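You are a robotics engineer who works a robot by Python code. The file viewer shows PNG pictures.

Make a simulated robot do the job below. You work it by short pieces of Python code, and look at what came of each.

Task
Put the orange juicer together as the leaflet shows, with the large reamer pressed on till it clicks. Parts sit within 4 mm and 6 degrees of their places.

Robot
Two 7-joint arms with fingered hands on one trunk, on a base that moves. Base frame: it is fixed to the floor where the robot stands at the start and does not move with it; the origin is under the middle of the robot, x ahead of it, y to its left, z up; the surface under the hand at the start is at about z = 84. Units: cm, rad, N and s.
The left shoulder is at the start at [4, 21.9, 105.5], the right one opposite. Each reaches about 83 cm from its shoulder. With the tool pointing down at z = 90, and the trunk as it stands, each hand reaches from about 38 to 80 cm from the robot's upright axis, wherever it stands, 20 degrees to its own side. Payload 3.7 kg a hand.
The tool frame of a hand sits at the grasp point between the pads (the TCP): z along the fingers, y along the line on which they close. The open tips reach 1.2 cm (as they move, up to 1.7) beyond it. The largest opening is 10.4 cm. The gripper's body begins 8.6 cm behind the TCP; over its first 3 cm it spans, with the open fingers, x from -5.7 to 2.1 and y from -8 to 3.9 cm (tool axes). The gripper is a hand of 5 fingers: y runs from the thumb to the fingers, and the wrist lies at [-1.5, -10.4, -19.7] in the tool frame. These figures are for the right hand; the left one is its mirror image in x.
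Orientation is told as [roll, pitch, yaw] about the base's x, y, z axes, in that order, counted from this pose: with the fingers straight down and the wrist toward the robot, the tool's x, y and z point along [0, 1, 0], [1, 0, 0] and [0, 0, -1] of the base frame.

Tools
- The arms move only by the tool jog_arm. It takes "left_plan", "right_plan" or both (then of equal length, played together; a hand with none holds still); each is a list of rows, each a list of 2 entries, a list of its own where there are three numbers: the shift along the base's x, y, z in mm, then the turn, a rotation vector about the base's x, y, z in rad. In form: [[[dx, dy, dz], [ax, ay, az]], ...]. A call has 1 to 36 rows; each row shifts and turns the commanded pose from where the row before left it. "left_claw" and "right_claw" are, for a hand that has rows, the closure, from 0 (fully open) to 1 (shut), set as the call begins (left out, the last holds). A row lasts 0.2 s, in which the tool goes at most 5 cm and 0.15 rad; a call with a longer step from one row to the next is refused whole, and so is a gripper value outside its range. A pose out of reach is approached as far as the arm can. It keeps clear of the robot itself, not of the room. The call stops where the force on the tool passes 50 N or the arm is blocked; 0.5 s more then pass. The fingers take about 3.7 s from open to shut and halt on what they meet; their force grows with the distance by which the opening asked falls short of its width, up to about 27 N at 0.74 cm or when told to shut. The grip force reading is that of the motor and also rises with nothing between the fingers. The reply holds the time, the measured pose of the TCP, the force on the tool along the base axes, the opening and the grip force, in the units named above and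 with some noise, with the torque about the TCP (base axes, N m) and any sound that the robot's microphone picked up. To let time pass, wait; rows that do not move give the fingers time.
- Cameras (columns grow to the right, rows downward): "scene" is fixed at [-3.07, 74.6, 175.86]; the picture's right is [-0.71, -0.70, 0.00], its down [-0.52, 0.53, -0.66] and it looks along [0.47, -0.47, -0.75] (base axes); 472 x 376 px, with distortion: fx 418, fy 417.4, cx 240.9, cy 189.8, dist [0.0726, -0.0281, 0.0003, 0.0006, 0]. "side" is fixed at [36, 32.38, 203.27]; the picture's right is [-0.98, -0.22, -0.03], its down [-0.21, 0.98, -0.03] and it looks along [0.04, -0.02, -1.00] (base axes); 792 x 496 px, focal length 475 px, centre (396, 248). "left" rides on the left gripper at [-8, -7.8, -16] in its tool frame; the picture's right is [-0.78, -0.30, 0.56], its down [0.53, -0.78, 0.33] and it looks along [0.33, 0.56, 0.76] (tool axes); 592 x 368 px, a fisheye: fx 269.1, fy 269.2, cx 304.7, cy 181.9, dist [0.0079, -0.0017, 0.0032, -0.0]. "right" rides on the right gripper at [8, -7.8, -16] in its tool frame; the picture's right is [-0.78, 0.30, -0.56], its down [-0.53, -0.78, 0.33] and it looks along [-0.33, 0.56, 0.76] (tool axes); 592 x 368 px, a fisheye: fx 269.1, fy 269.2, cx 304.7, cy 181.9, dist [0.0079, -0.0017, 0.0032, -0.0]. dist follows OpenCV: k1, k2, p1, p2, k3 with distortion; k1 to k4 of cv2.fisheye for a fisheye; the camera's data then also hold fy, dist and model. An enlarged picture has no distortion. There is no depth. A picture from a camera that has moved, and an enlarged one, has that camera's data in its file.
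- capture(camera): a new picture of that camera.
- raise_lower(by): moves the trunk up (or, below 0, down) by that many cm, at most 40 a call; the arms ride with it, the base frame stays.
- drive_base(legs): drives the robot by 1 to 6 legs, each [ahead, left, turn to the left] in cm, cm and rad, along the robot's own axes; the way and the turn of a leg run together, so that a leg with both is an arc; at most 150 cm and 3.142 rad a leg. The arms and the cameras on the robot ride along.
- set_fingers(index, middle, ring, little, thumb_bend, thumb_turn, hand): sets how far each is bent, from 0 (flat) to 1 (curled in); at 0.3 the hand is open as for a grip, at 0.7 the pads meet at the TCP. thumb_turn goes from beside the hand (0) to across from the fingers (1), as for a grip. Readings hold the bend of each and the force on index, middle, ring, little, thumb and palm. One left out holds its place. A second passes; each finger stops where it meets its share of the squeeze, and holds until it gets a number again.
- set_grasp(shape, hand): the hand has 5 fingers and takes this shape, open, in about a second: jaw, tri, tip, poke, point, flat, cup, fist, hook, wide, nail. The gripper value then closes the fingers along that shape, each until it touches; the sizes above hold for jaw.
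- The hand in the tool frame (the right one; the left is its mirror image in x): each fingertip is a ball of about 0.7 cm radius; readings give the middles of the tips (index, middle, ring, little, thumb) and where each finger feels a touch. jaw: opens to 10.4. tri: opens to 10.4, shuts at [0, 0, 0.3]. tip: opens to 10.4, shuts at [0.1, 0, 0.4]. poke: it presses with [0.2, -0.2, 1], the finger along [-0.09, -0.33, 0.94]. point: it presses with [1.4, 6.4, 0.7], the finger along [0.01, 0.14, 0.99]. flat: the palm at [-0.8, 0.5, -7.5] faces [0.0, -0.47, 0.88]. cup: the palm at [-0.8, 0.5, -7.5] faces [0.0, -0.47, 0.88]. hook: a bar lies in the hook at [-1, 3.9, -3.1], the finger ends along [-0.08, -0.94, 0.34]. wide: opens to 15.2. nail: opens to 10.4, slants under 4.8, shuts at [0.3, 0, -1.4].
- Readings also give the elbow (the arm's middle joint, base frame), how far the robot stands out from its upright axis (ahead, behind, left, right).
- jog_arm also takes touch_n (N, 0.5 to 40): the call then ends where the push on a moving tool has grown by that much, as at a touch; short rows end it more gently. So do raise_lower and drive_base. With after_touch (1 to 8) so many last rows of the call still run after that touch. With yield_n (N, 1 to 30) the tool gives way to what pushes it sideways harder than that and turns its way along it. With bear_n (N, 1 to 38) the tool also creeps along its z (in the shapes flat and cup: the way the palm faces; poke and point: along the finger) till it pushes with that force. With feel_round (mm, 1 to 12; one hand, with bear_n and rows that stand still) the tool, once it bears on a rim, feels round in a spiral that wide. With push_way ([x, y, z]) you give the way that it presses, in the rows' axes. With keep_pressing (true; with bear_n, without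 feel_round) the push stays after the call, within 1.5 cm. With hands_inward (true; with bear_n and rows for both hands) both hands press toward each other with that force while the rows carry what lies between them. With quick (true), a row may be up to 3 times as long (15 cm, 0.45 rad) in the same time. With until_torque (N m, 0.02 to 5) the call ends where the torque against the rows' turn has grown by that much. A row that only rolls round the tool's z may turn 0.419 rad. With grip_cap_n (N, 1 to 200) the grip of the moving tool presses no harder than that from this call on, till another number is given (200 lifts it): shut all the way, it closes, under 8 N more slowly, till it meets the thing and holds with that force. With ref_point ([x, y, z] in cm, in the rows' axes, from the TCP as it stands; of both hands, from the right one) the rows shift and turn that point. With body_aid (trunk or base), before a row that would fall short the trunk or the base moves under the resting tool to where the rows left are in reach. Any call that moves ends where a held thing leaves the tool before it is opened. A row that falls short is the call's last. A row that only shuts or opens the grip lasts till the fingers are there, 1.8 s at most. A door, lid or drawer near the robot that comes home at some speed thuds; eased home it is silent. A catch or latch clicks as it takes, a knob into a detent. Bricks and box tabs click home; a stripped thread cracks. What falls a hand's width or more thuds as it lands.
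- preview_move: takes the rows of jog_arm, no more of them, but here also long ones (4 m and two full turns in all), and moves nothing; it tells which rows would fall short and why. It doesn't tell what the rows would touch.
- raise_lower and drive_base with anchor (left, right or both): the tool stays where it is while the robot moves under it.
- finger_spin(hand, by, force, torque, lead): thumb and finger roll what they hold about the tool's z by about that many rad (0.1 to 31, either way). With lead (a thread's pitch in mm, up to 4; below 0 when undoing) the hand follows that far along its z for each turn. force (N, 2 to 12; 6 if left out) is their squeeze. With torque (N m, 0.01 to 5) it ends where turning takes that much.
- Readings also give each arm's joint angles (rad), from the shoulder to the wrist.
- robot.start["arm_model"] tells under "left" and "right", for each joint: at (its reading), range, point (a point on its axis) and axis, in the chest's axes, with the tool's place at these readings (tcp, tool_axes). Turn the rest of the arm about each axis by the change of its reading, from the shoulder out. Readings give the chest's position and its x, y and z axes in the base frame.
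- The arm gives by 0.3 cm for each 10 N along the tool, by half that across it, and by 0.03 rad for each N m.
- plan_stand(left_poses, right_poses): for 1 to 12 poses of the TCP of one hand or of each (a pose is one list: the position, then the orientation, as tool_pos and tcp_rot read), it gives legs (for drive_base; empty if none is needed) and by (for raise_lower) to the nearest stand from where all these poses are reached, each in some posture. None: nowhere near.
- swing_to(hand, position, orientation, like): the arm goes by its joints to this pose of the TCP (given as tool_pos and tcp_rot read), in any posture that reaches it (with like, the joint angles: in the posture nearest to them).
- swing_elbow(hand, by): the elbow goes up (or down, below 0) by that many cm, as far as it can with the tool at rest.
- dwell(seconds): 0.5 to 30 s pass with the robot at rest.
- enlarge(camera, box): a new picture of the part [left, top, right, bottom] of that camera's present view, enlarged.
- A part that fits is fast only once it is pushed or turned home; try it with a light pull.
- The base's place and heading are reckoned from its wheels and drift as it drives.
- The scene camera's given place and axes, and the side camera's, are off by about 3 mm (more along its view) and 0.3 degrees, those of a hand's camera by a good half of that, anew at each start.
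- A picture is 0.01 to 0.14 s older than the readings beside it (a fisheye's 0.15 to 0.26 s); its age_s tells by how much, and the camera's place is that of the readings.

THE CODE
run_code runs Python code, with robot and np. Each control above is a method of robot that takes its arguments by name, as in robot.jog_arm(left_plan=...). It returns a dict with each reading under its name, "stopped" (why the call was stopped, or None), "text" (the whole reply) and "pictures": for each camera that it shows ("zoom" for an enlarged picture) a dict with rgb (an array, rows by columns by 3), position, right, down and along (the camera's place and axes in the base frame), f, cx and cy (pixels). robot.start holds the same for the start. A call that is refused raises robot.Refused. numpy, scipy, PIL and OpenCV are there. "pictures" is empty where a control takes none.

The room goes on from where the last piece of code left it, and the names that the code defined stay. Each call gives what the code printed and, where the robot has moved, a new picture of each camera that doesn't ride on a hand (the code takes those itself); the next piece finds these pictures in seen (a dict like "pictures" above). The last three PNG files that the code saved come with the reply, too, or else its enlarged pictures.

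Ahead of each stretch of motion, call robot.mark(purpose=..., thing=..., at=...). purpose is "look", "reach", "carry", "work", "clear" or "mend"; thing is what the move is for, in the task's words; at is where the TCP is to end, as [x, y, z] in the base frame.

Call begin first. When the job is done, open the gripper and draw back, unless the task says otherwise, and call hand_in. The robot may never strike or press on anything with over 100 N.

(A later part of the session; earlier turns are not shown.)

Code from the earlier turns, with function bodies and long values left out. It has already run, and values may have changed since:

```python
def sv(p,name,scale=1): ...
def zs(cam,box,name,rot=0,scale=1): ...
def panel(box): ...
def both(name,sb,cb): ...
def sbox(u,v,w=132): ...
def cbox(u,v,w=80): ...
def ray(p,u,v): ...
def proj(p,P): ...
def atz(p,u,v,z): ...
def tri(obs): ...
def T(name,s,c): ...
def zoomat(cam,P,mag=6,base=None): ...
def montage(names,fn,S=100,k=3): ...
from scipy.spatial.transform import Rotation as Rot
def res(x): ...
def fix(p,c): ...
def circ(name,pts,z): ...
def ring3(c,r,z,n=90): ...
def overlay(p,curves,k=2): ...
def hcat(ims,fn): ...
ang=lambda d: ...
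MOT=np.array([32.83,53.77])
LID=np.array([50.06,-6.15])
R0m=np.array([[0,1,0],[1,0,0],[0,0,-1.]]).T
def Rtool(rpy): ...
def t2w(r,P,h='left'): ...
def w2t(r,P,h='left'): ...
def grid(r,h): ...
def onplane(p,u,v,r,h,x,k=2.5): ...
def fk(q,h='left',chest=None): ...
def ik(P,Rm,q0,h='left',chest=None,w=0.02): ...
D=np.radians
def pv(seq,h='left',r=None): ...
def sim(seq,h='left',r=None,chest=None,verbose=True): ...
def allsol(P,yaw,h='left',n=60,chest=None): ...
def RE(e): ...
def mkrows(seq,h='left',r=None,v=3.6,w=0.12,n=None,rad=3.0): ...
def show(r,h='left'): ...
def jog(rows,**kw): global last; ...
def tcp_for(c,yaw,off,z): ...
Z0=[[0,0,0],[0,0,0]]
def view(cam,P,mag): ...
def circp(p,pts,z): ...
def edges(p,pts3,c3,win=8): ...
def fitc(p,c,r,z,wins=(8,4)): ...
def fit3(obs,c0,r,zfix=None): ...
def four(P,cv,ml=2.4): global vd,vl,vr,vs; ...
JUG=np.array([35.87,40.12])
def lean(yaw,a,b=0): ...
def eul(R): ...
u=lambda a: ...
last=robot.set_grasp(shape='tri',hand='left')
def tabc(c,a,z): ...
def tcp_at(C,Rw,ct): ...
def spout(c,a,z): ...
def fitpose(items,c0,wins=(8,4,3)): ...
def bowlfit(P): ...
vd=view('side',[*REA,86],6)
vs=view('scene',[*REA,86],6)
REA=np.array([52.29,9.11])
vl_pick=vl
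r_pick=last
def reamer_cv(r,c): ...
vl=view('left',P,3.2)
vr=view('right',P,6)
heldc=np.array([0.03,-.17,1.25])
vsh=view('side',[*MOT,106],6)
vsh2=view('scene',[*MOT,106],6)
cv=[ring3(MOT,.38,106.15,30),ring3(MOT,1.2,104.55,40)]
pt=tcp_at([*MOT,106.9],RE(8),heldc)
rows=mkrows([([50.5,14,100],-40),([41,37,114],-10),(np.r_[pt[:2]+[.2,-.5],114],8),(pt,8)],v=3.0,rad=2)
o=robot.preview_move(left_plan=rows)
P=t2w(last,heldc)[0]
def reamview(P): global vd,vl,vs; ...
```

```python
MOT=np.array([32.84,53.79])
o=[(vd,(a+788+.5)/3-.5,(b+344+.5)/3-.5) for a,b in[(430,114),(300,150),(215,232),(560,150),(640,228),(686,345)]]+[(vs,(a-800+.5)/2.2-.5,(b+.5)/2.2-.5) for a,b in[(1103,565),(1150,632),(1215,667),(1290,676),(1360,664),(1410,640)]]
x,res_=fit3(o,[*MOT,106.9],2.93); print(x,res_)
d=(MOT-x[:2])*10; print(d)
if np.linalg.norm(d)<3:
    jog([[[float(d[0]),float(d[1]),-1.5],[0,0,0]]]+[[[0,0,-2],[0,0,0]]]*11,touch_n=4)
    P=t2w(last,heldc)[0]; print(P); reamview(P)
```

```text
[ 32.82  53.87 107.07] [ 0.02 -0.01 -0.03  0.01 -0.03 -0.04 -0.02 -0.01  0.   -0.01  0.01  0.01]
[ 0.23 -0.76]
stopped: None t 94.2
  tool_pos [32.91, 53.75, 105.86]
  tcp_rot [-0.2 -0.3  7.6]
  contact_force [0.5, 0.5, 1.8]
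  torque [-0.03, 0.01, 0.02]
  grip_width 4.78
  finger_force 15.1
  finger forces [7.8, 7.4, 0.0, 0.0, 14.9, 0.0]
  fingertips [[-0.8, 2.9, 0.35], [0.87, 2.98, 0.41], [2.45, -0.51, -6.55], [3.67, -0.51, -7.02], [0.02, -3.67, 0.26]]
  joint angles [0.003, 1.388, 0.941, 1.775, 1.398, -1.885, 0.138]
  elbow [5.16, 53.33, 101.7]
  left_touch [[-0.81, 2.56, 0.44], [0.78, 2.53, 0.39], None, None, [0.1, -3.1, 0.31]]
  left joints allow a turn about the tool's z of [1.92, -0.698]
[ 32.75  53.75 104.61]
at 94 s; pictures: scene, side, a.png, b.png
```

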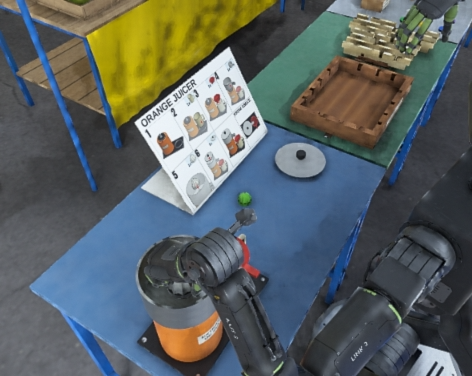

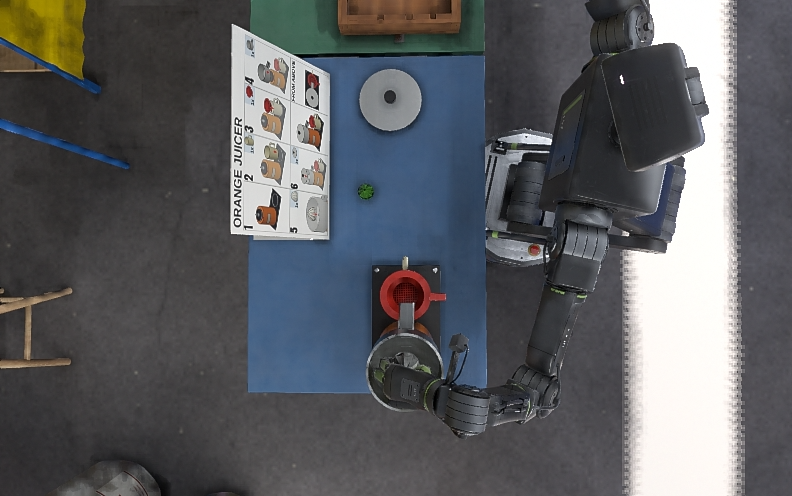

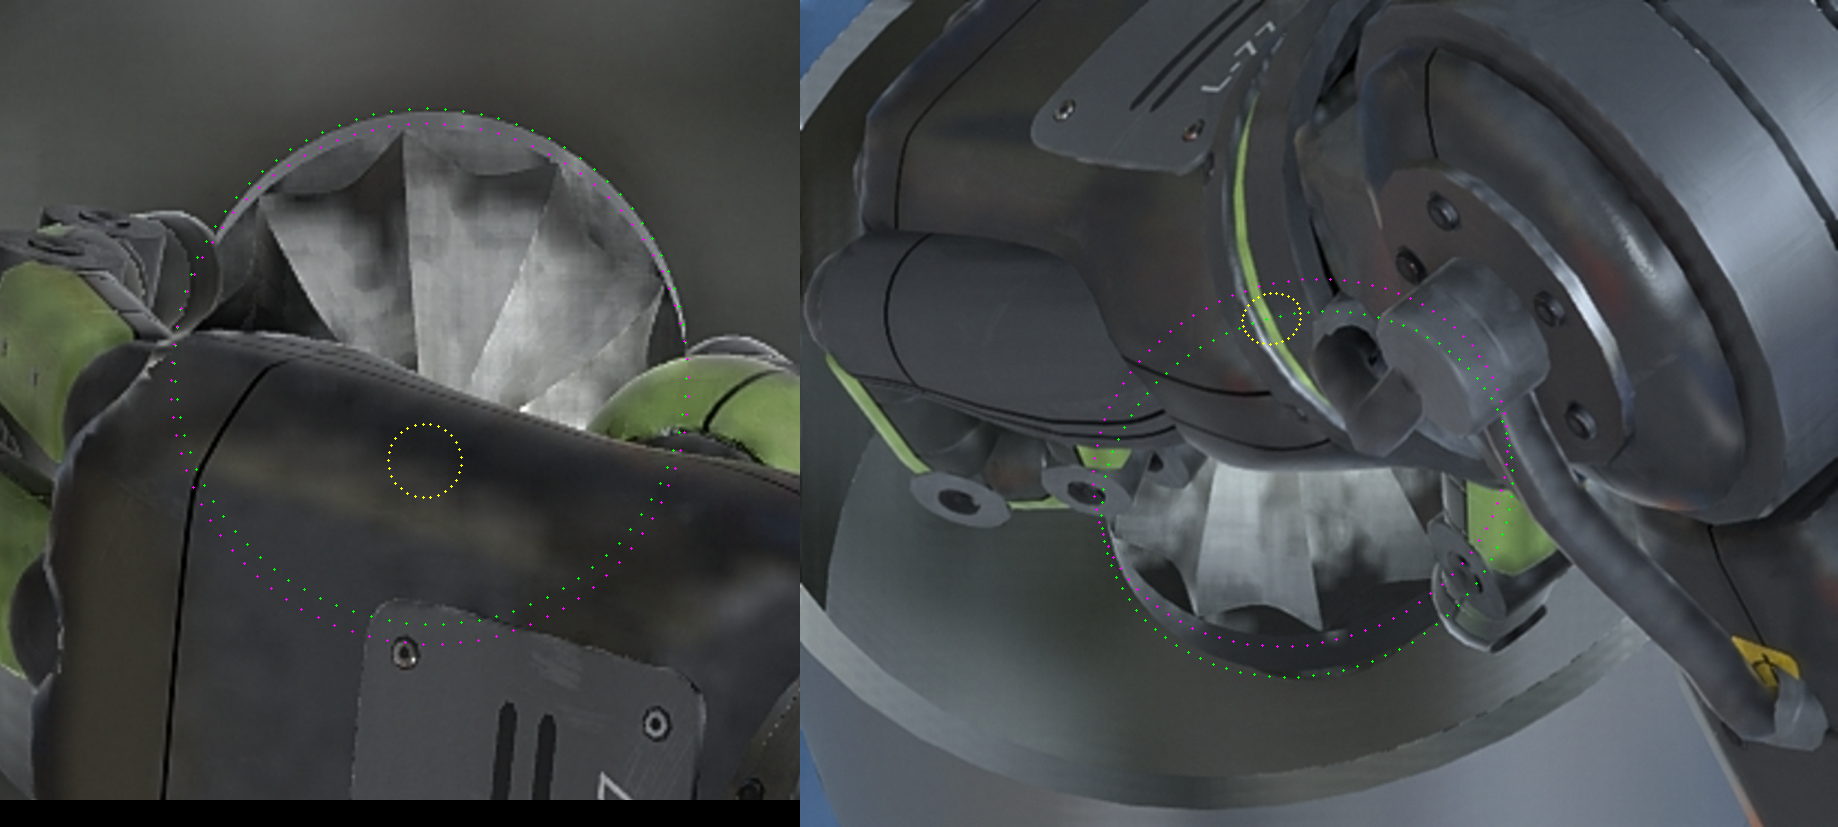

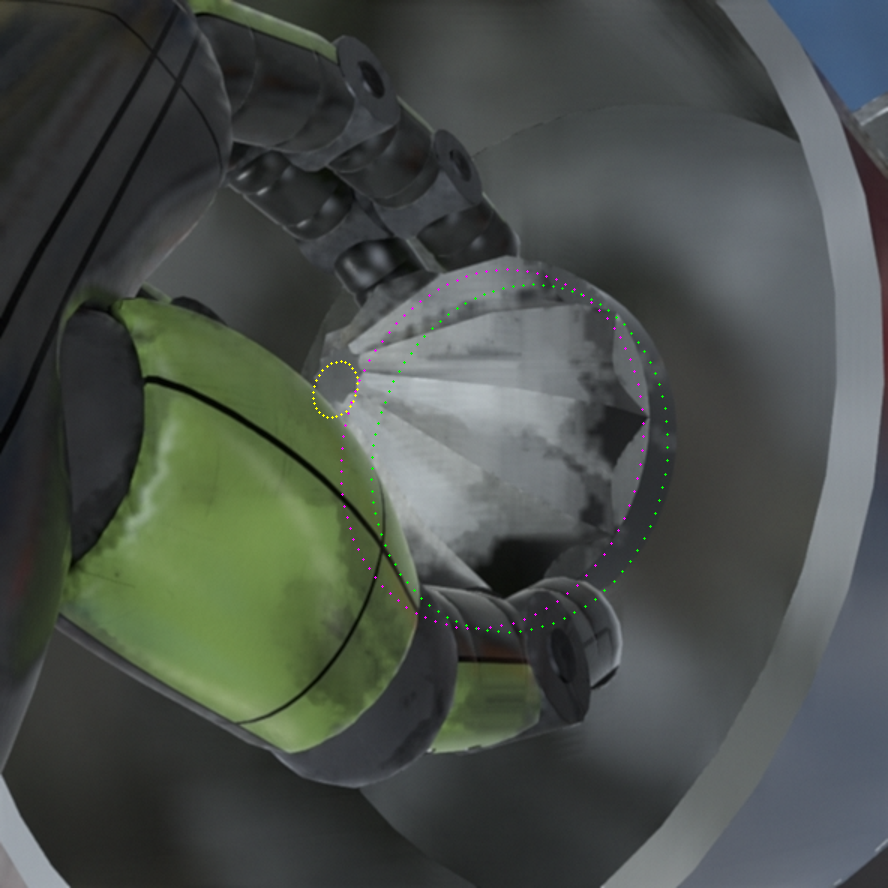

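```python
robot.mark(purpose='work',thing='large reamer',at=[32.9,53.8,105.6])
jog([Z0]*6,left_claw=1.0,grip_cap_n=26,bear_n=16)
print(last['text'][-900:])
P=t2w(last,heldc)[0]; print(P); reamview(np.array([*MOT,104.55]))
```

```text
stopped: None t 95.7
  tool_pos [32.88, 53.63, 105.58]
  tcp_rot [ 0.1 -0.6  7.8]
  contact_force [1.7, 1.9, 17.6]
  torque [-0.01, 0.09, 0.09]
  grip_width 4.44
  finger_force 26.2
  finger forces [12.9, 14.4, 0.1, 0.1, 25.2, 0.0]
  fingertips [[-0.8, 2.9, 0.35], [1.0, 2.95, 0.22], [2.45, -0.51, -6.55], [3.67, -0.51, -7.02], [0.11, -3.51, 0.28]]
  joint angles [0.003, 1.372, 0.942, 1.785, 1.384, -1.883, 0.136]
  elbow [4.95, 53.36, 101.43]
  left_mean force [1.43, 0.73, 11.77]
  left_touch [[-0.83, 2.57, 0.44], [0.91, 2.57, 0.29], None, None, [0.16, -3.0, 0.23]]
  right_mean force [-0.07, -0.25, -0.37]
  left joints allow a turn about the tool's z of [1.92, -0.698]
  heard snap
3]
right_tool_pos: [32.16, -26.23, 122.04]
right_tcp_rot: [0.004, -0.002, 1.223]
right_contact_force: [-0.1, -0.1, 0.1]
right_mean force: [-0.07, -0.25, -0.37]
right_torque: [-0.05, 0.0, 0.01]
right_grip_width: 10.38
right_finger_force: 0.0
right_shape: jaw
right_bend: [0.3, 0.3, 0.3, 0.3, 0.3, 0.97]
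right_finger forces: [0.0, 0.0, 0.0, 0.1, 0.0, 0.0]
right_fingertips: [[0.65, 5.78, 0.28], [-1.17, 5.94, 0.38], [-2.86, 5.92, 0.0], [-4.27, 5.69, -1.9], [0.03, -5.94, 0.23]]
right_joint angles: [2.124, 0.991, -1.002, 1.538, 2.267, -1.936, -0.175]
right_elbow: [19.49, -47.55, 116.8]
left joints allow a turn about the tool's z of: [1.92, -0.698]
trunk travel left (down, up): [-29.6, 17.6]
robot x, y, heading: [0.04, -0.04, -0.003]
stands out: [39.3, 40.1, 60.1, 55.0]
chest position: [-0.03, -0.04, 105.93]
chest axes: [[1.0, 0.0, 0.0005], [0.0, 1.0, 0.0007], [-0.0005, -0.0007, 1.0]]
heard: snap
[ 32.72  53.64 104.33]
at 96 s; pictures: scene, side, a.png, b.png
```

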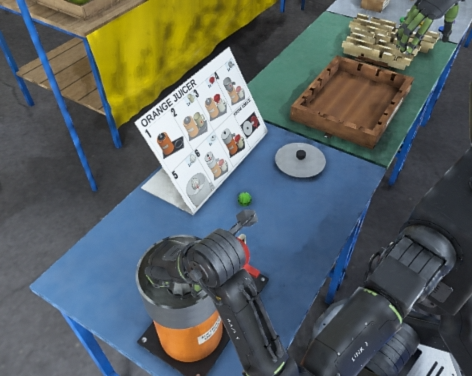

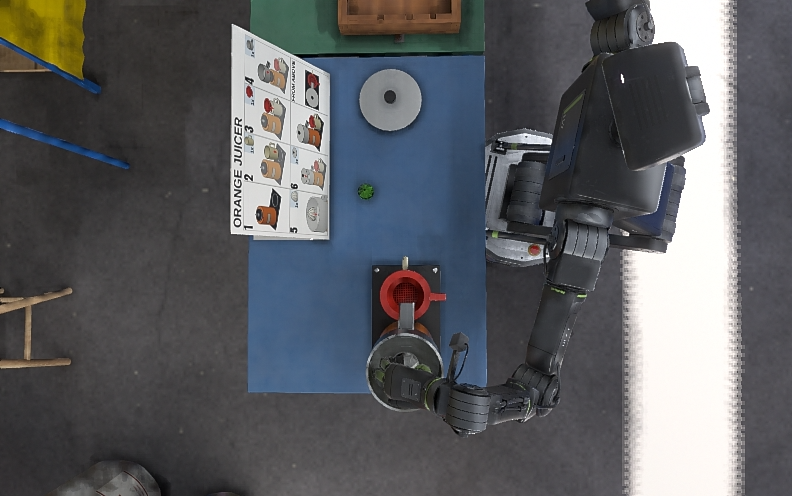

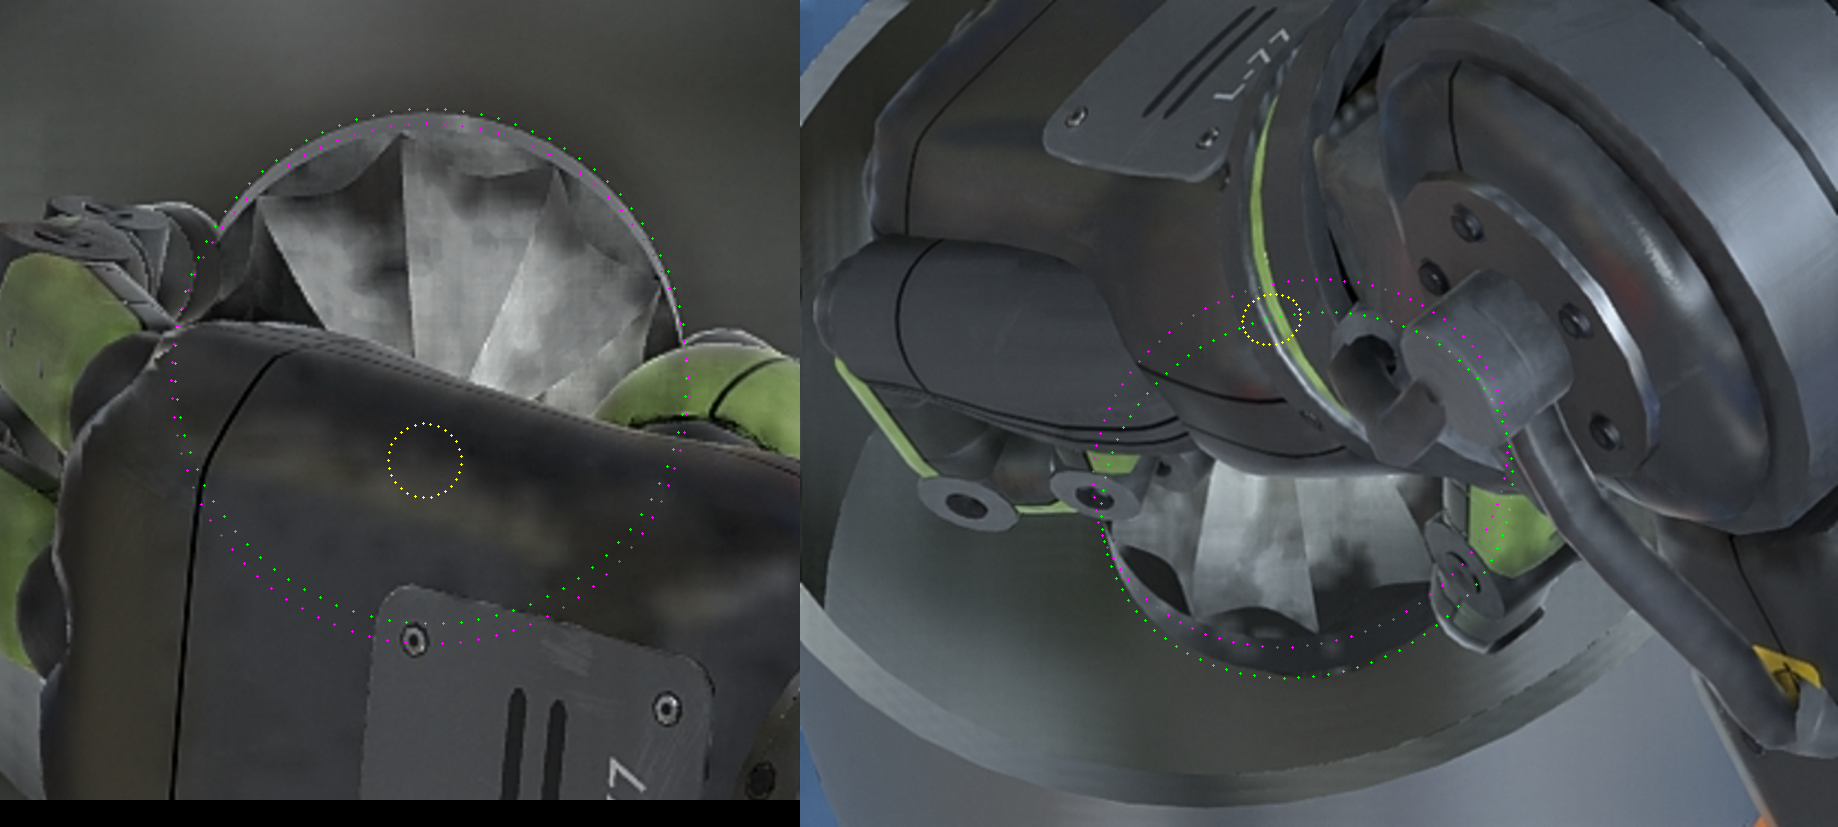

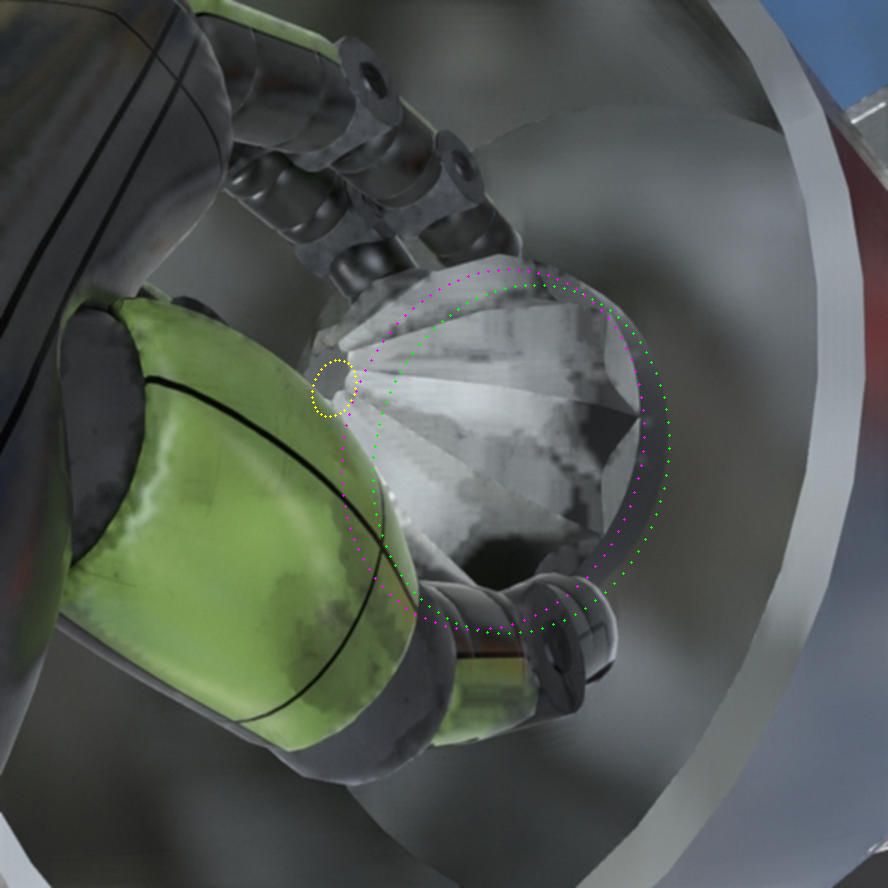

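```python
robot.mark(purpose='work',thing='large reamer',at=[32.9,53.8,105.9])
def brief(r): print(r['stopped'],r['left_tool_pos'],r['left_contact_force'],r.get('left_mean force'),r.get('heard'))
last=robot.jog_arm(left_plan=[[[0,0,1.0],[0,0,0]],[[0,0,1.0],[0,0,0]]]); brief(last)
fz=last['left_contact_force'][2]
if fz>-2.5:
    dz=float(min((fz+4)*0.36,6))
    last=robot.jog_arm(left_plan=[[[0,0,dz/2],[0,0,0]]]*2+[Z0]*2); brief(last)
```

```text
None [32.88, 53.63, 105.61] [1.7, 1.4, 13.5] None None
None [33.03, 53.6, 105.77] [1.7, -0.5, 3.3] [0.56, -0.18, 4.1] None
at 97 s; pictures: scene, side
```

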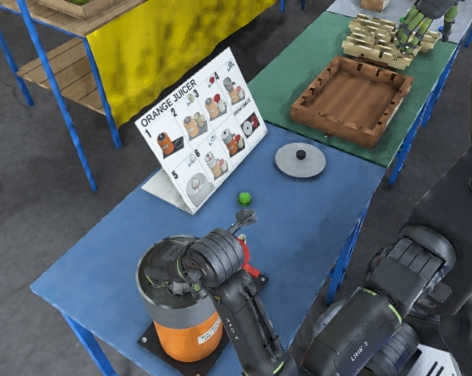

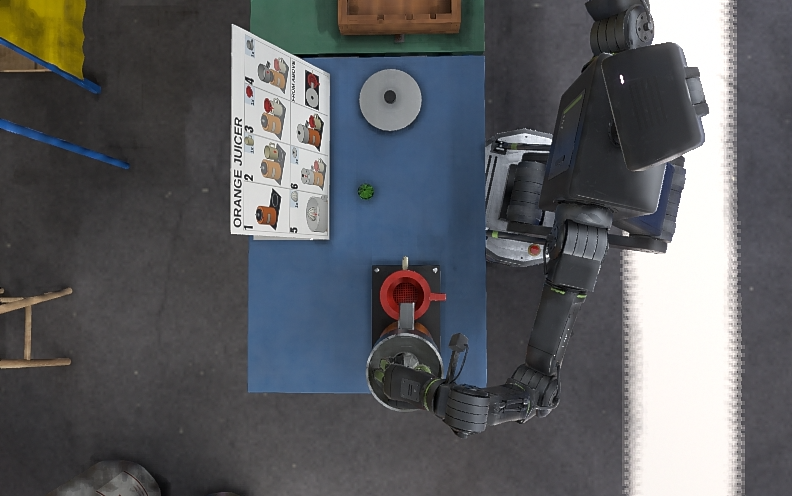

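```python
last=robot.jog_arm(left_plan=[[[0,0,2.1],[0,0,0]]]*2+[Z0]*2); brief(last)
vdl=view('side',[*LID,86],6); print(fitc(vdl,LID,7.8,84.85,(4,3)))
p=np.array(last['left_tool_pos'])
for y in(-40,-60):
    print(y)
    for q,e in allsol([*LID,87.2],y)[::2]: print(q,e.round(0))
for y in(-30,-50):
    sq=[(p+[0,0,10],8),([42,36,115],-10),([*(LID+[-1,3]),100],y),([*LID,87.2],y)]
    print(y,pv(sq)['text'].split('\n')[0])
```

```text
None [32.93, 53.8, 105.71] [0.0, -2.5, -4.4] [-0.5, -2.55, -3.58] None
(array([50.08, -6.18]), 7.83, 120)
-40
[ 0.74 -0.35 -0.33  1.67  0.12 -1.84 -0.16] [25. 10. 85.]
[ 0.93 -0.02 -0.68  1.67  0.55 -1.71  0.24] [30. 20. 88.]
[ 1.14  0.18 -0.98  1.67  0.82 -1.51  0.48] [33. 26. 94.]
[ 1.31  0.26 -1.2   1.67  0.97 -1.36  0.6 ] [34. 28. 98.]
[ 1.57  0.32 -1.53  1.67  1.15 -1.11  0.75] [ 35.  30. 106.]
[ 1.97  0.24 -2.03  1.67  1.41 -0.71  0.9 ] [ 33.  28. 117.]
[ 2.33 -0.09 -2.55  1.67  2.04 -0.18  0.71] [ 28.  18. 126.]
-60
[ 0.79 -0.37 -0.21  1.58  0.3  -1.88 -0.49] [26. 10. 86.]
[ 0.95 -0.   -0.62  1.58  0.78 -1.66 -0.12] [31. 21. 89.]
[ 1.09  0.15 -0.85  1.58  0.99 -1.49  0.03] [33. 25. 92.]
[ 1.26  0.26 -1.1   1.58  1.17 -1.3   0.13] [34. 28. 97.]
[ 1.68  0.34 -1.67  1.58  1.53 -0.87  0.24] [ 34.  31. 109.]
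-30 left hand would fall short: row 3, 4 (row 3: joint 2 at its end (1 is at the shoulder); short by 8.6 cm and 0.07 rad; another posture of the arm reaches the last pose; with body_aid the robot looks for a place from which the rows are in reach)
-50 left hand would fall short: row 3, 4 (row 3: joint 1, 2 at its end (1 is at the shoulder); short by 6.9 cm and 0.105 rad; another posture of the arm reaches the last pose; with body_aid the robot looks for a place from which the rows are in reach)
at 98 s; pictures: scene, side, 333_zoom.png
```

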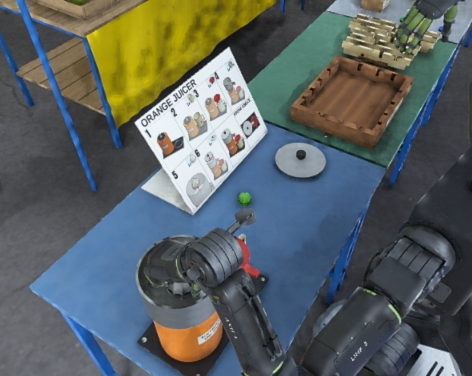

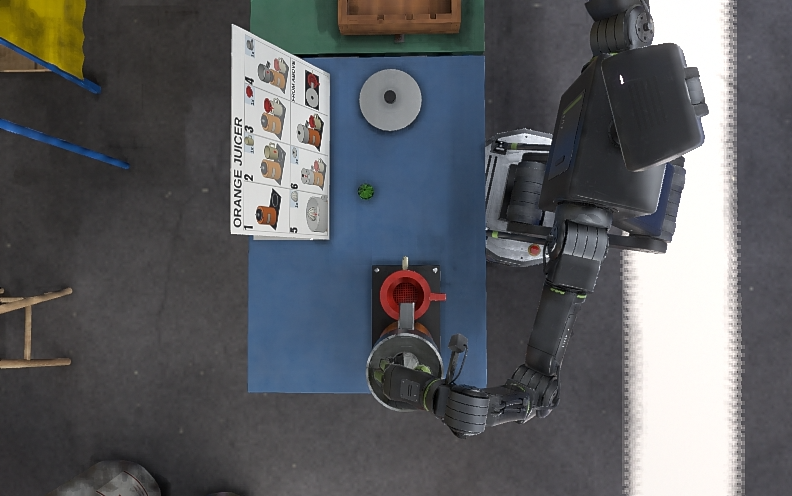

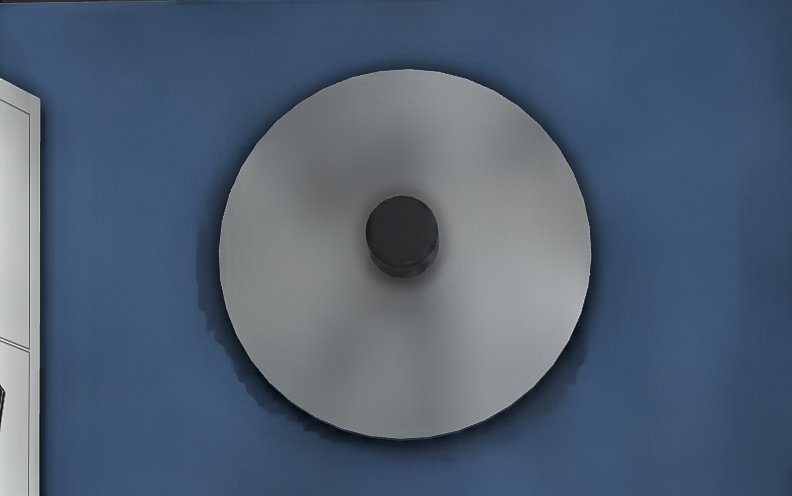

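```python
def dcyl(P,c,r,z0,z1):
    dr=np.maximum(np.linalg.norm(P[:,:2]-c,axis=1)-r,0); dz=np.maximum(np.maximum(P[:,2]-z1,z0-P[:,2]),0); return np.hypot(dr,dz).min()
def clear(q):
    p,R,pts=fk(q); seg=lambda a,b: a+np.linspace(0,1,15)[:,None]*(b-a)
    A=np.r_[seg(pts[1],pts[3]),seg(pts[3],pts[4]),seg(pts[4],pts[5])]
    return round(min(dcyl(A,MOT,7.7,84,110.3),dcyl(A,JUG,6,84,97),dcyl(A,(MOT+11*u(-77.5)),2.5,101,104)),1)
qa,_=ik(np.array([34,51,116]),Rtool([0,0,D(4)]),np.array([0.05,1.65,0.85,1.55,1.55,-1.87,0.16])); print(qa)
qb,e=ik(np.array([*LID,95]),Rtool([0,0,D(-40)]),np.array([2.05,.25,-1.95,1.65,1.5,-.85,.8])); print(qb,e)
for t in np.linspace(0,1,11):
    q=qa+(qb-qa)*t; p_,R,pts=fk(q); print(round(t,1),p_.round(1),np.degrees(Rot.from_matrix(R@R0m.T).as_euler('xyz')).round(0),pts[3].round(0),clear(q))
print('back')
q=qb; way=[([*LID,95],-40),([*LID,87.2],-40),([49,-3,103],-38),([45,16,118],-25),([40,36,118],-10),([*MOT,118],0),([*MOT,112.5],0)]
for (A,a),(B,b) in zip(way,way[1:]):
    for t in np.linspace(0,1,7)[1:]:
        P=np.array(A)*(1-t)+np.array(B)*t; q,e=ik(P,Rtool([0,0,D(a+(b-a)*t)]),q)
        if abs(t*3-round(t*3))<.01: print(P.round(0),q,fk(q)[2][3].round(0),clear(q),round(e,2))
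print('reamer pose had',clear(np.array([-1.08, 2.569, 0.853, 1.758, 1.709, -0.468, 0.337])))
```

```text
[ 0.02  1.75  0.87  1.54  1.67 -1.82  0.15]
[ 2.05  0.27 -1.89  1.63  1.6  -0.86  0.74] 5.222482062387308e-06
0.0 [ 34.  51. 116.] [ 0. -0.  4.] [  5.  53. 113.] 17.3
0.1 [ 36.2  52.1 110.4] [-10.  -0.   7.] [  5.  54. 108.] 13.2
0.2 [ 40.   50.1 105.1] [-20.   0.   7.] [  7.  53. 104.] 7.3
0.3 [ 44.8  45.  101.1] [-28.   0.   4.] [ 11.  52. 100.] 0.7
0.4 [49.5 37.2 99.1] [-33.  -0.  -2.] [15. 51. 98.] 0.0
0.5 [52.9 27.6 98.7] [-36.  -1.  -9.] [20. 48. 98.] 0.0
0.6 [54.3 17.2 99.3] [-35.  -3. -18.] [ 25.  45. 100.] 0.1
0.7 [53.7  7.5 99.7] [-31.  -3. -26.] [ 29.  41. 103.] 2.6
0.8 [51.9 -0.2 99. ] [-23.  -3. -33.] [ 32.  37. 108.] 5.9
0.9 [50.2 -4.9 97.2] [-13.  -2. -38.] [ 33.  33. 114.] 12.4
1.0 [50.1 -6.2 95. ] [  0.  -0. -40.] [ 32.  29. 119.] 19.6
back
[50. -6. 92.] [ 2.01  0.27 -1.92  1.65  1.53 -0.82  0.79] [ 32.  28. 118.] 18.9 0.0
[50. -6. 90.] [ 1.98  0.26 -1.96  1.67  1.46 -0.78  0.84] [ 33.  28. 117.] 18.2 0.0
[50. -6. 87.] [ 1.94  0.25 -1.99  1.67  1.39 -0.74  0.89] [ 33.  28. 116.] 17.5 0.0
[50. -5. 92.] [ 2.02  0.3  -1.92  1.69  1.52 -0.82  0.81] [ 32.  29. 118.] 18.5 0.0
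[49. -4. 98.] [ 2.1   0.34 -1.86  1.68  1.64 -0.91  0.73] [ 31.  31. 121.] 18.7 0.0
[ 49.  -3. 103.] [ 2.17  0.36 -1.79  1.63  1.75 -1.01  0.65] [ 29.  31. 122.] 19.3 0.0
[ 48.   3. 108.] [ 2.27  0.52 -1.76  1.69  1.83 -1.13  0.61] [ 26.  36. 124.] 17.5 0.0
[ 46.  10. 113.] [ 2.36  0.66 -1.74  1.68  1.9  -1.27  0.55] [ 23.  40. 124.] 16.9 0.0
[ 45.  16. 118.] [ 2.46  0.76 -1.72  1.6   1.95 -1.42  0.47] [ 20.  42. 124.] 17.2 0.0
[ 43.  23. 118.] [ 2.51  0.91 -1.74  1.65  1.93 -1.5   0.45] [ 17.  46. 122.] 15.9 0.0
[ 42.  29. 118.] [ 2.56  1.05 -1.75  1.66  1.89 -1.59  0.4 ] [ 14.  48. 120.] 15.4 0.0
[ 40.  36. 118.] [ 2.61  1.17 -1.76  1.63  1.83 -1.69  0.33] [ 12.  50. 118.] 15.4 0.0
[ 38.  42. 118.] [ 2.66  1.27 -1.76  1.58  1.77 -1.78  0.24] [ 10.  52. 115.] 15.6 0.0
[ 35.  48. 118.] [ 2.71  1.34 -1.75  1.5   1.7  -1.87  0.12] [  8.  52. 114.] 16.0 0.0
[ 33.  54. 118.] [ 2.76  1.39 -1.74  1.37  1.59 -1.95 -0.02] [  7.  53. 113.] 16.6 0.0
[ 33.  54. 116.] [ 2.75  1.44 -1.75  1.43  1.59 -1.93 -0.01] [  7.  53. 111.] 16.1 0.0
[ 33.  54. 114.] [ 2.74  1.49 -1.76  1.49  1.59 -1.91  0.  ] [  6.  53. 110.] 15.5 0.0
[ 33.  54. 112.] [ 2.73  1.54 -1.77  1.55  1.58 -1.88  0.01] [  6.  54. 108.] 14.9 0.0
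reamer pose had 11.3
at 98 s; pictures: none, as the robot has not moved
```

```python
for A,B,yb,like in [([33.5,52,117],[43,31,118],-15,[2.5,1.05,-1.7,1.6,1.88,-1.6,.38]),([33.5,52,117],[41,36,119],-10,[2.5,1.17,-1.65,1.6,1.83,-1.69,.33]),([36,46,117],[44,28,118],-15,[2.5,1.05,-1.7,1.6,1.88,-1.6,.38])]:
    qa,_=ik(np.array(A),Rtool([0,0,D(4)]),np.array([0.05,1.65,0.85,1.55,1.55,-1.87,0.16]))
    qb,e=ik(np.array(B),Rtool([0,0,D(yb)]),np.array(like)); print(qa,qb,e)
    for t in np.linspace(0,1,9):
        q=qa+(qb-qa)*t; p_,R,pts=fk(q); print(round(t,2),p_.round(1),np.degrees(Rot.from_matrix(R@R0m.T).as_euler('xyz')).round(0),pts[3].round(0),clear(q),round(dcyl(p_[None],MOT,7.7,84,110.3),1))
```

```text
[ 0.03  1.77  0.88  1.48  1.67 -1.84  0.11] [ 2.5   1.06 -1.71  1.6   1.86 -1.61  0.34] 6.88624427532728e-07
0.0 [ 33.5  52.  117. ] [ 0. -0.  4.] [  5.  53. 113.] 18.0 6.7
0.12 [ 33.2  53.  114.1] [-7. -0.  6.] [  4.  53. 110.] 16.7 3.8
0.25 [ 34.5  52.  111.4] [-13.  -0.   4.] [  5.  54. 108.] 14.1 1.1
0.38 [ 37.   49.2 109.8] [-18.  -1.   0.] [  7.  53. 106.] 10.8 0.0
0.5 [ 39.8  45.1 109.7] [-20.  -1.  -5.] [ 10.  53. 106.] 8.0 3.5
0.62 [ 42.1  40.3 110.9] [-18.  -2. -11.] [ 13.  52. 107.] 6.7 8.7
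0.75 [ 43.4  35.8 113. ] [-14.  -1. -15.] [ 15.  51. 110.] 7.4 13.5
0.88 [ 43.6  32.4 115.4] [ -8.  -1. -17.] [ 16.  50. 115.] 10.2 17.0
1.0 [ 43.  31. 118.] [ -0.  -0. -15.] [ 15.  48. 119.] 14.5 18.9
[ 0.03  1.77  0.88  1.48  1.67 -1.84  0.11] [ 2.52  1.13 -1.65  1.57  1.8  -1.72  0.32] 1.5698399711223849e-06
0.0 [ 33.5  52.  117. ] [ 0. -0.  4.] [  5.  53. 113.] 18.0 6.7
0.12 [ 32.7  53.2 114.5] [-6. -0.  6.] [  4.  53. 111.] 17.1 4.2
0.25 [ 33.5  52.8 112. ] [-12.  -0.   5.] [  5.  54. 108.] 15.0 1.7
0.38 [ 35.5  50.7 110.5] [-16.  -0.   2.] [  6.  54. 107.] 12.3 0.2
0.5 [ 37.9  47.5 110.3] [-18.  -0.  -2.] [  9.  53. 106.] 9.7 0.4
0.62 [ 40.1  43.6 111.4] [-17.  -1.  -7.] [ 12.  53. 107.] 8.3 4.9
0.75 [ 41.4  40.  113.5] [-13.  -0. -11.] [ 14.  52. 110.] 8.7 9.1
0.88 [ 41.7  37.2 116.1] [ -7.  -0. -12.] [ 14.  51. 114.] 10.9 12.5
1.0 [ 41.  36. 119.] [ -0.  -0. -10.] [ 13.  50. 118.] 14.6 14.7
[-0.05  1.84  0.88  1.61  1.75 -1.74  0.3 ] [ 2.48  0.99 -1.71  1.61  1.86 -1.57  0.41] 1.1166992911136103e-06
0.0 [ 36.  46. 117.] [ 0. -0.  4.] [  6.  52. 116.] 18.1 6.7
0.12 [ 34.9  48.5 114.4] [-8. -0.  7.] [  4.  53. 112.] 16.9 4.1
0.25 [ 35.6  48.6 111.5] [-15.  -0.   7.] [  4.  53. 109.] 14.2 1.2
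0.38 [ 37.7  46.4 109.6] [-21.  -0.   3.] [  7.  54. 106.] 10.6 1.2
0.5 [ 40.5  42.3 109.2] [-24.  -1.  -3.] [ 10.  53. 105.] 7.4 6.1
0.62 [ 42.8  37.4 110.3] [-22.  -1.  -9.] [ 14.  52. 107.] 5.8 11.5
0.75 [ 44.2  32.6 112.5] [-18.  -1. -15.] [ 16.  51. 110.] 6.7 16.4
0.88 [ 44.5  29.2 115.1] [-10.  -0. -17.] [ 17.  49. 115.] 9.7 20.1
1.0 [ 44.  28. 118.] [ -0.   0. -15.] [ 16.  47. 121.] 14.7 21.8
at 98 s; pictures: none, as the robot has not moved
```

```python
out=[]
q0=np.array(last['left_joint angles'])
for A in([33,53.7,116],[33,53.7,118],[33,53.7,120]):
    qa=q0
    for z in np.linspace(106,A[2],6): qa,_=ik(np.array([*A[:2],z]),Rtool([0,0,D(6)]),qa)
    for B in([38,42,119],[40,38,120],[41,35,121],[39,40,122]):
        for s in(2.2,2.5,2.8):
            qb,e=ik(np.array(B),Rtool([0,0,D(-8)]),np.array([s,1.2,.87-s,1.55,1.8,-1.72,.3]))
            Q=[qa+(qb-qa)*t for t in np.linspace(0,1,13)]; Ps=np.array([fk(q)[0] for q in Q])
            print(A,B,qb,round(e,2),'arm',min(clear(q) for q in Q),'tcp',round(dcyl(Ps,MOT,7.7,84,110.3),1),'minz',Ps[:,2].min().round(1))
```

```text
[33, 53.7, 116] [38, 42, 119] [ 2.32  1.24 -1.31  1.53  1.68 -1.91  0.22] 0.0 arm 9.9 tcp 0.8 minz 111.1
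[33, 53.7, 116] [38, 42, 119] [ 2.56  1.24 -1.62  1.53  1.76 -1.82  0.21] 0.0 arm 10.2 tcp 0.6 minz 110.9
[33, 53.7, 116] [38, 42, 119] [ 2.79  1.23 -1.93  1.53  1.83 -1.74  0.19] 0.0 arm 10.1 tcp 0.2 minz 110.5
[33, 53.7, 116] [40, 38, 120] [ 2.32  1.14 -1.33  1.53  1.69 -1.87  0.31] 0.0 arm 8.2 tcp 0.1 minz 110.4
[33, 53.7, 116] [40, 38, 120] [ 2.54  1.15 -1.63  1.53  1.78 -1.78  0.3 ] 0.0 arm 8.5 tcp 0.0 minz 110.3
[33, 53.7, 116] [40, 38, 120] [ 2.75  1.13 -1.92  1.53  1.87 -1.68  0.27] 0.0 arm 8.3 tcp 0.0 minz 110.0
[33, 53.7, 116] [41, 35, 121] [ 2.33  1.07 -1.34  1.52  1.69 -1.86  0.38] 0.0 arm 6.9 tcp 0.0 minz 110.0
[33, 53.7, 116] [41, 35, 121] [ 2.53  1.07 -1.63  1.52  1.79 -1.76  0.36] 0.0 arm 7.4 tcp 0.0 minz 109.9
[33, 53.7, 116] [41, 35, 121] [ 2.73  1.05 -1.91  1.52  1.89 -1.66  0.34] 0.0 arm 7.2 tcp 0.0 minz 109.7
[33, 53.7, 116] [39, 40, 122] [ 2.37  1.13 -1.33  1.44  1.67 -1.93  0.24] 0.0 arm 8.4 tcp 0.3 minz 110.6
[33, 53.7, 116] [39, 40, 122] [ 2.57  1.13 -1.62  1.44  1.77 -1.84  0.23] 0.0 arm 8.6 tcp 0.1 minz 110.4
[33, 53.7, 116] [39, 40, 122] [ 2.78  1.12 -1.91  1.44  1.87 -1.75  0.2 ] 0.0 arm 8.4 tcp 0.0 minz 110.1
[33, 53.7, 118] [38, 42, 119] [ 2.32  1.24 -1.31  1.53  1.68 -1.91  0.22] 0.0 arm 10.2 tcp 1.1 minz 111.4
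[33, 53.7, 118] [38, 42, 119] [ 2.56  1.24 -1.62  1.53  1.76 -1.82  0.21] 0.0 arm 10.7 tcp 0.9 minz 111.2
[33, 53.7, 118] [38, 42, 119] [ 2.79  1.23 -1.93  1.53  1.83 -1.74  0.19] 0.0 arm 10.4 tcp 0.5 minz 110.8
[33, 53.7, 118] [40, 38, 120] [ 2.32  1.14 -1.33  1.53  1.69 -1.87  0.31] 0.0 arm 8.5 tcp 0.5 minz 110.8
[33, 53.7, 118] [40, 38, 120] [ 2.54  1.15 -1.63  1.53  1.78 -1.78  0.3 ] 0.0 arm 8.9 tcp 0.4 minz 110.7
[33, 53.7, 118] [40, 38, 120] [ 2.75  1.13 -1.92  1.53  1.87 -1.68  0.27] 0.0 arm 8.8 tcp 0.1 minz 110.4
[33, 53.7, 118] [41, 35, 121] [ 2.33  1.07 -1.34  1.52  1.69 -1.86  0.38] 0.0 arm 7.4 tcp 0.2 minz 110.5
[33, 53.7, 118] [41, 35, 121] [ 2.53  1.07 -1.63  1.52  1.79 -1.76  0.36] 0.0 arm 7.7 tcp 0.1 minz 110.4
[33, 53.7, 118] [41, 35, 121] [ 2.73  1.05 -1.91  1.52  1.89 -1.66  0.34] 0.0 arm 7.7 tcp 0.0 minz 110.1
[33, 53.7, 118] [39, 40, 122] [ 2.37  1.13 -1.33  1.44  1.67 -1.93  0.24] 0.0 arm 8.8 tcp 0.8 minz 111.1
[33, 53.7, 118] [39, 40, 122] [ 2.57  1.13 -1.62  1.44  1.77 -1.84  0.23] 0.0 arm 9.0 tcp 0.6 minz 110.9
[33, 53.7, 118] [39, 40, 122] [ 2.78  1.12 -1.91  1.44  1.87 -1.75  0.2 ] 0.0 arm 9.0 tcp 0.2 minz 110.5
[33, 53.7, 120] [38, 42, 119] [ 2.32  1.24 -1.31  1.53  1.68 -1.91  0.22] 0.0 arm 10.6 tcp 1.4 minz 111.7
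[33, 53.7, 120] [38, 42, 119] [ 2.56  1.24 -1.62  1.53  1.76 -1.82  0.21] 0.0 arm 10.9 tcp 1.1 minz 111.4
[33, 53.7, 120] [38, 42, 119] [ 2.79  1.23 -1.93  1.53  1.83 -1.74  0.19] 0.0 arm 10.8 tcp 0.7 minz 111.0
[33, 53.7, 120] [40, 38, 120] [ 2.32  1.14 -1.33  1.53  1.69 -1.87  0.31] 0.0 arm 8.8 tcp 0.8 minz 111.1
[33, 53.7, 120] [40, 38, 120] [ 2.54  1.15 -1.63  1.53  1.78 -1.78  0.3 ] 0.0 arm 9.3 tcp 0.6 minz 110.9
[33, 53.7, 120] [40, 38, 120] [ 2.75  1.13 -1.92  1.53  1.87 -1.68  0.27] 0.0 arm 9.1 tcp 0.3 minz 110.6
[33, 53.7, 120] [41, 35, 121] [ 2.33  1.07 -1.34  1.52  1.69 -1.86  0.38] 0.0 arm 7.7 tcp 0.4 minz 110.7
[33, 53.7, 120] [41, 35, 121] [ 2.53  1.07 -1.63  1.52  1.79 -1.76  0.36] 0.0 arm 8.0 tcp 0.4 minz 110.7
[33, 53.7, 120] [41, 35, 121] [ 2.73  1.05 -1.91  1.52  1.89 -1.66  0.34] 0.0 arm 8.0 tcp 0.2 minz 110.5
[33, 53.7, 120] [39, 40, 122] [ 2.37  1.13 -1.33  1.44  1.67 -1.93  0.24] 0.0 arm 9.0 tcp 1.0 minz 111.3
[33, 53.7, 120] [39, 40, 122] [ 2.57  1.13 -1.62  1.44  1.77 -1.84  0.23] 0.0 arm 9.5 tcp 0.8 minz 111.1
[33, 53.7, 120] [39, 40, 122] [ 2.78  1.12 -1.91  1.44  1.87 -1.75  0.2 ] 0.0 arm 9.3 tcp 0.5 minz 110.8
at 98 s; pictures: none, as the robot has not moved
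```

```python
LID=np.array([50.07,-6.16]); TH=-0.33
Lr=Rot.from_euler('z',-TH).apply([*LID,0])[:2]; print(Lr)
p=np.array(last['left_tool_pos'])
robot.mark(purpose='clear',thing='large reamer',at=[41,38,114])
jog([[[0,0,-1.5],[0,0,0]],Z0,Z0],left_claw=0.33)
jog(mkrows([(p+[-.2,0,9.3],7),([41,38,114],-12)],v=3.2,rad=1.8))
vd=view('side',[*MOT,106],6)
if last['left_joint angles'][1]>1.7 and last['left_elbow'][2]>112:
    robot.mark(purpose='reach',thing='lid',at=[50.1,-6.2,87.2])
    jog(mkrows([([*(Lr+[-.8,3]),100],-42),([*Lr,93],-45)],v=3.4,rad=2.5),left_claw=0.42)
    vd=view('side',[*MOT,106],6); vs=view('scene',[*MOT,106],5)
    cv=[ring3(MOT,2.94,104.55),ring3(MOT,.4,109.25,30),ring3([32.82,53.86],7.62,110.25)]
    hcat([overlay(vd,cv,1.6),overlay(vs,cv,2)],'b.png')
```

```text
[49.36 10.4 ]
stopped: None t 99.1
  tool_pos [32.94, 53.77, 105.74]
  tcp_rot [-0.1 -0.4  7.8]
  contact_force [0.6, 0.2, 0.4]
  torque [0.01, 0.01, 0.02]
  grip_width 7.2
  finger_force 0.2
  finger forces [0.1, 0.0, 0.1, 0.1, 0.1, 0.0]
  fingertips [[-0.83, 4.16, 0.37], [0.94, 4.22, 0.39], [2.49, -0.7, -5.98], [3.66, -0.81, -6.56], [0.0, -4.48, 0.28]]
  joint angles [0.01, 1.386, 0.935, 1.777, 1.396, -1.885, 0.143]
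  elbow [5.17, 53.19, 101.65]
  left_mean force [0.12, -0.09, -0.37]
  right_mean force [-0.08, 0.05, 0.21]
  left joints allow a turn about the tool's z of [1.92, -0.698]
stopped: None t 101.9
  tool_pos [41.07, 37.94, 113.99]
  tcp_rot [  0.1   0.3 -11.9]
  contact_force [-0.1, -0.3, -0.4]
  torque [0.0, -0.02, 0.02]
  grip_width 7.08
  finger_force 0.2
  finger forces [0.0, 0.0, 0.0, 0.0, 0.0, 0.1]
  fingertips [[-0.83, 4.16, 0.37], [0.94, 4.22, 0.39], [2.49, -0.77, -5.64], [3.73, -0.93, -6.25], [0.04, -4.28, 0.3]]
  joint angles [-0.246, 1.939, 0.894, 1.684, 1.915, -1.484, 0.22]
  elbow [8.24, 51.07, 117.54]
  left joints allow a turn about the tool's z of [1.571, -1.92]
stopped: None t 105.5
  tool_pos [49.35, 10.48, 93.05]
  tcp_rot [  0.   -0.1 -45.1]
  contact_force [0.0, 0.1, 0.6]
  torque [-0.01, -0.01, 0.01]
  grip_width 5.99
  finger_force 0.0
  finger forces [0.0, 0.1, 0.0, 0.0, 0.1, 0.0]
  fingertips [[-0.82, 3.75, 0.41], [0.87, 3.68, 0.4], [2.45, -0.67, -5.46], [3.73, -0.93, -6.25], [0.04, -3.72, 0.33]]
  joint angles [-0.894, 2.466, 0.901, 1.866, 1.866, -0.618, 0.251]
  elbow [24.87, 40.55, 121.33]
  left joints allow a turn about the tool's z of [0.873, -0.873]
at 106 s; pictures: scene, side
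```

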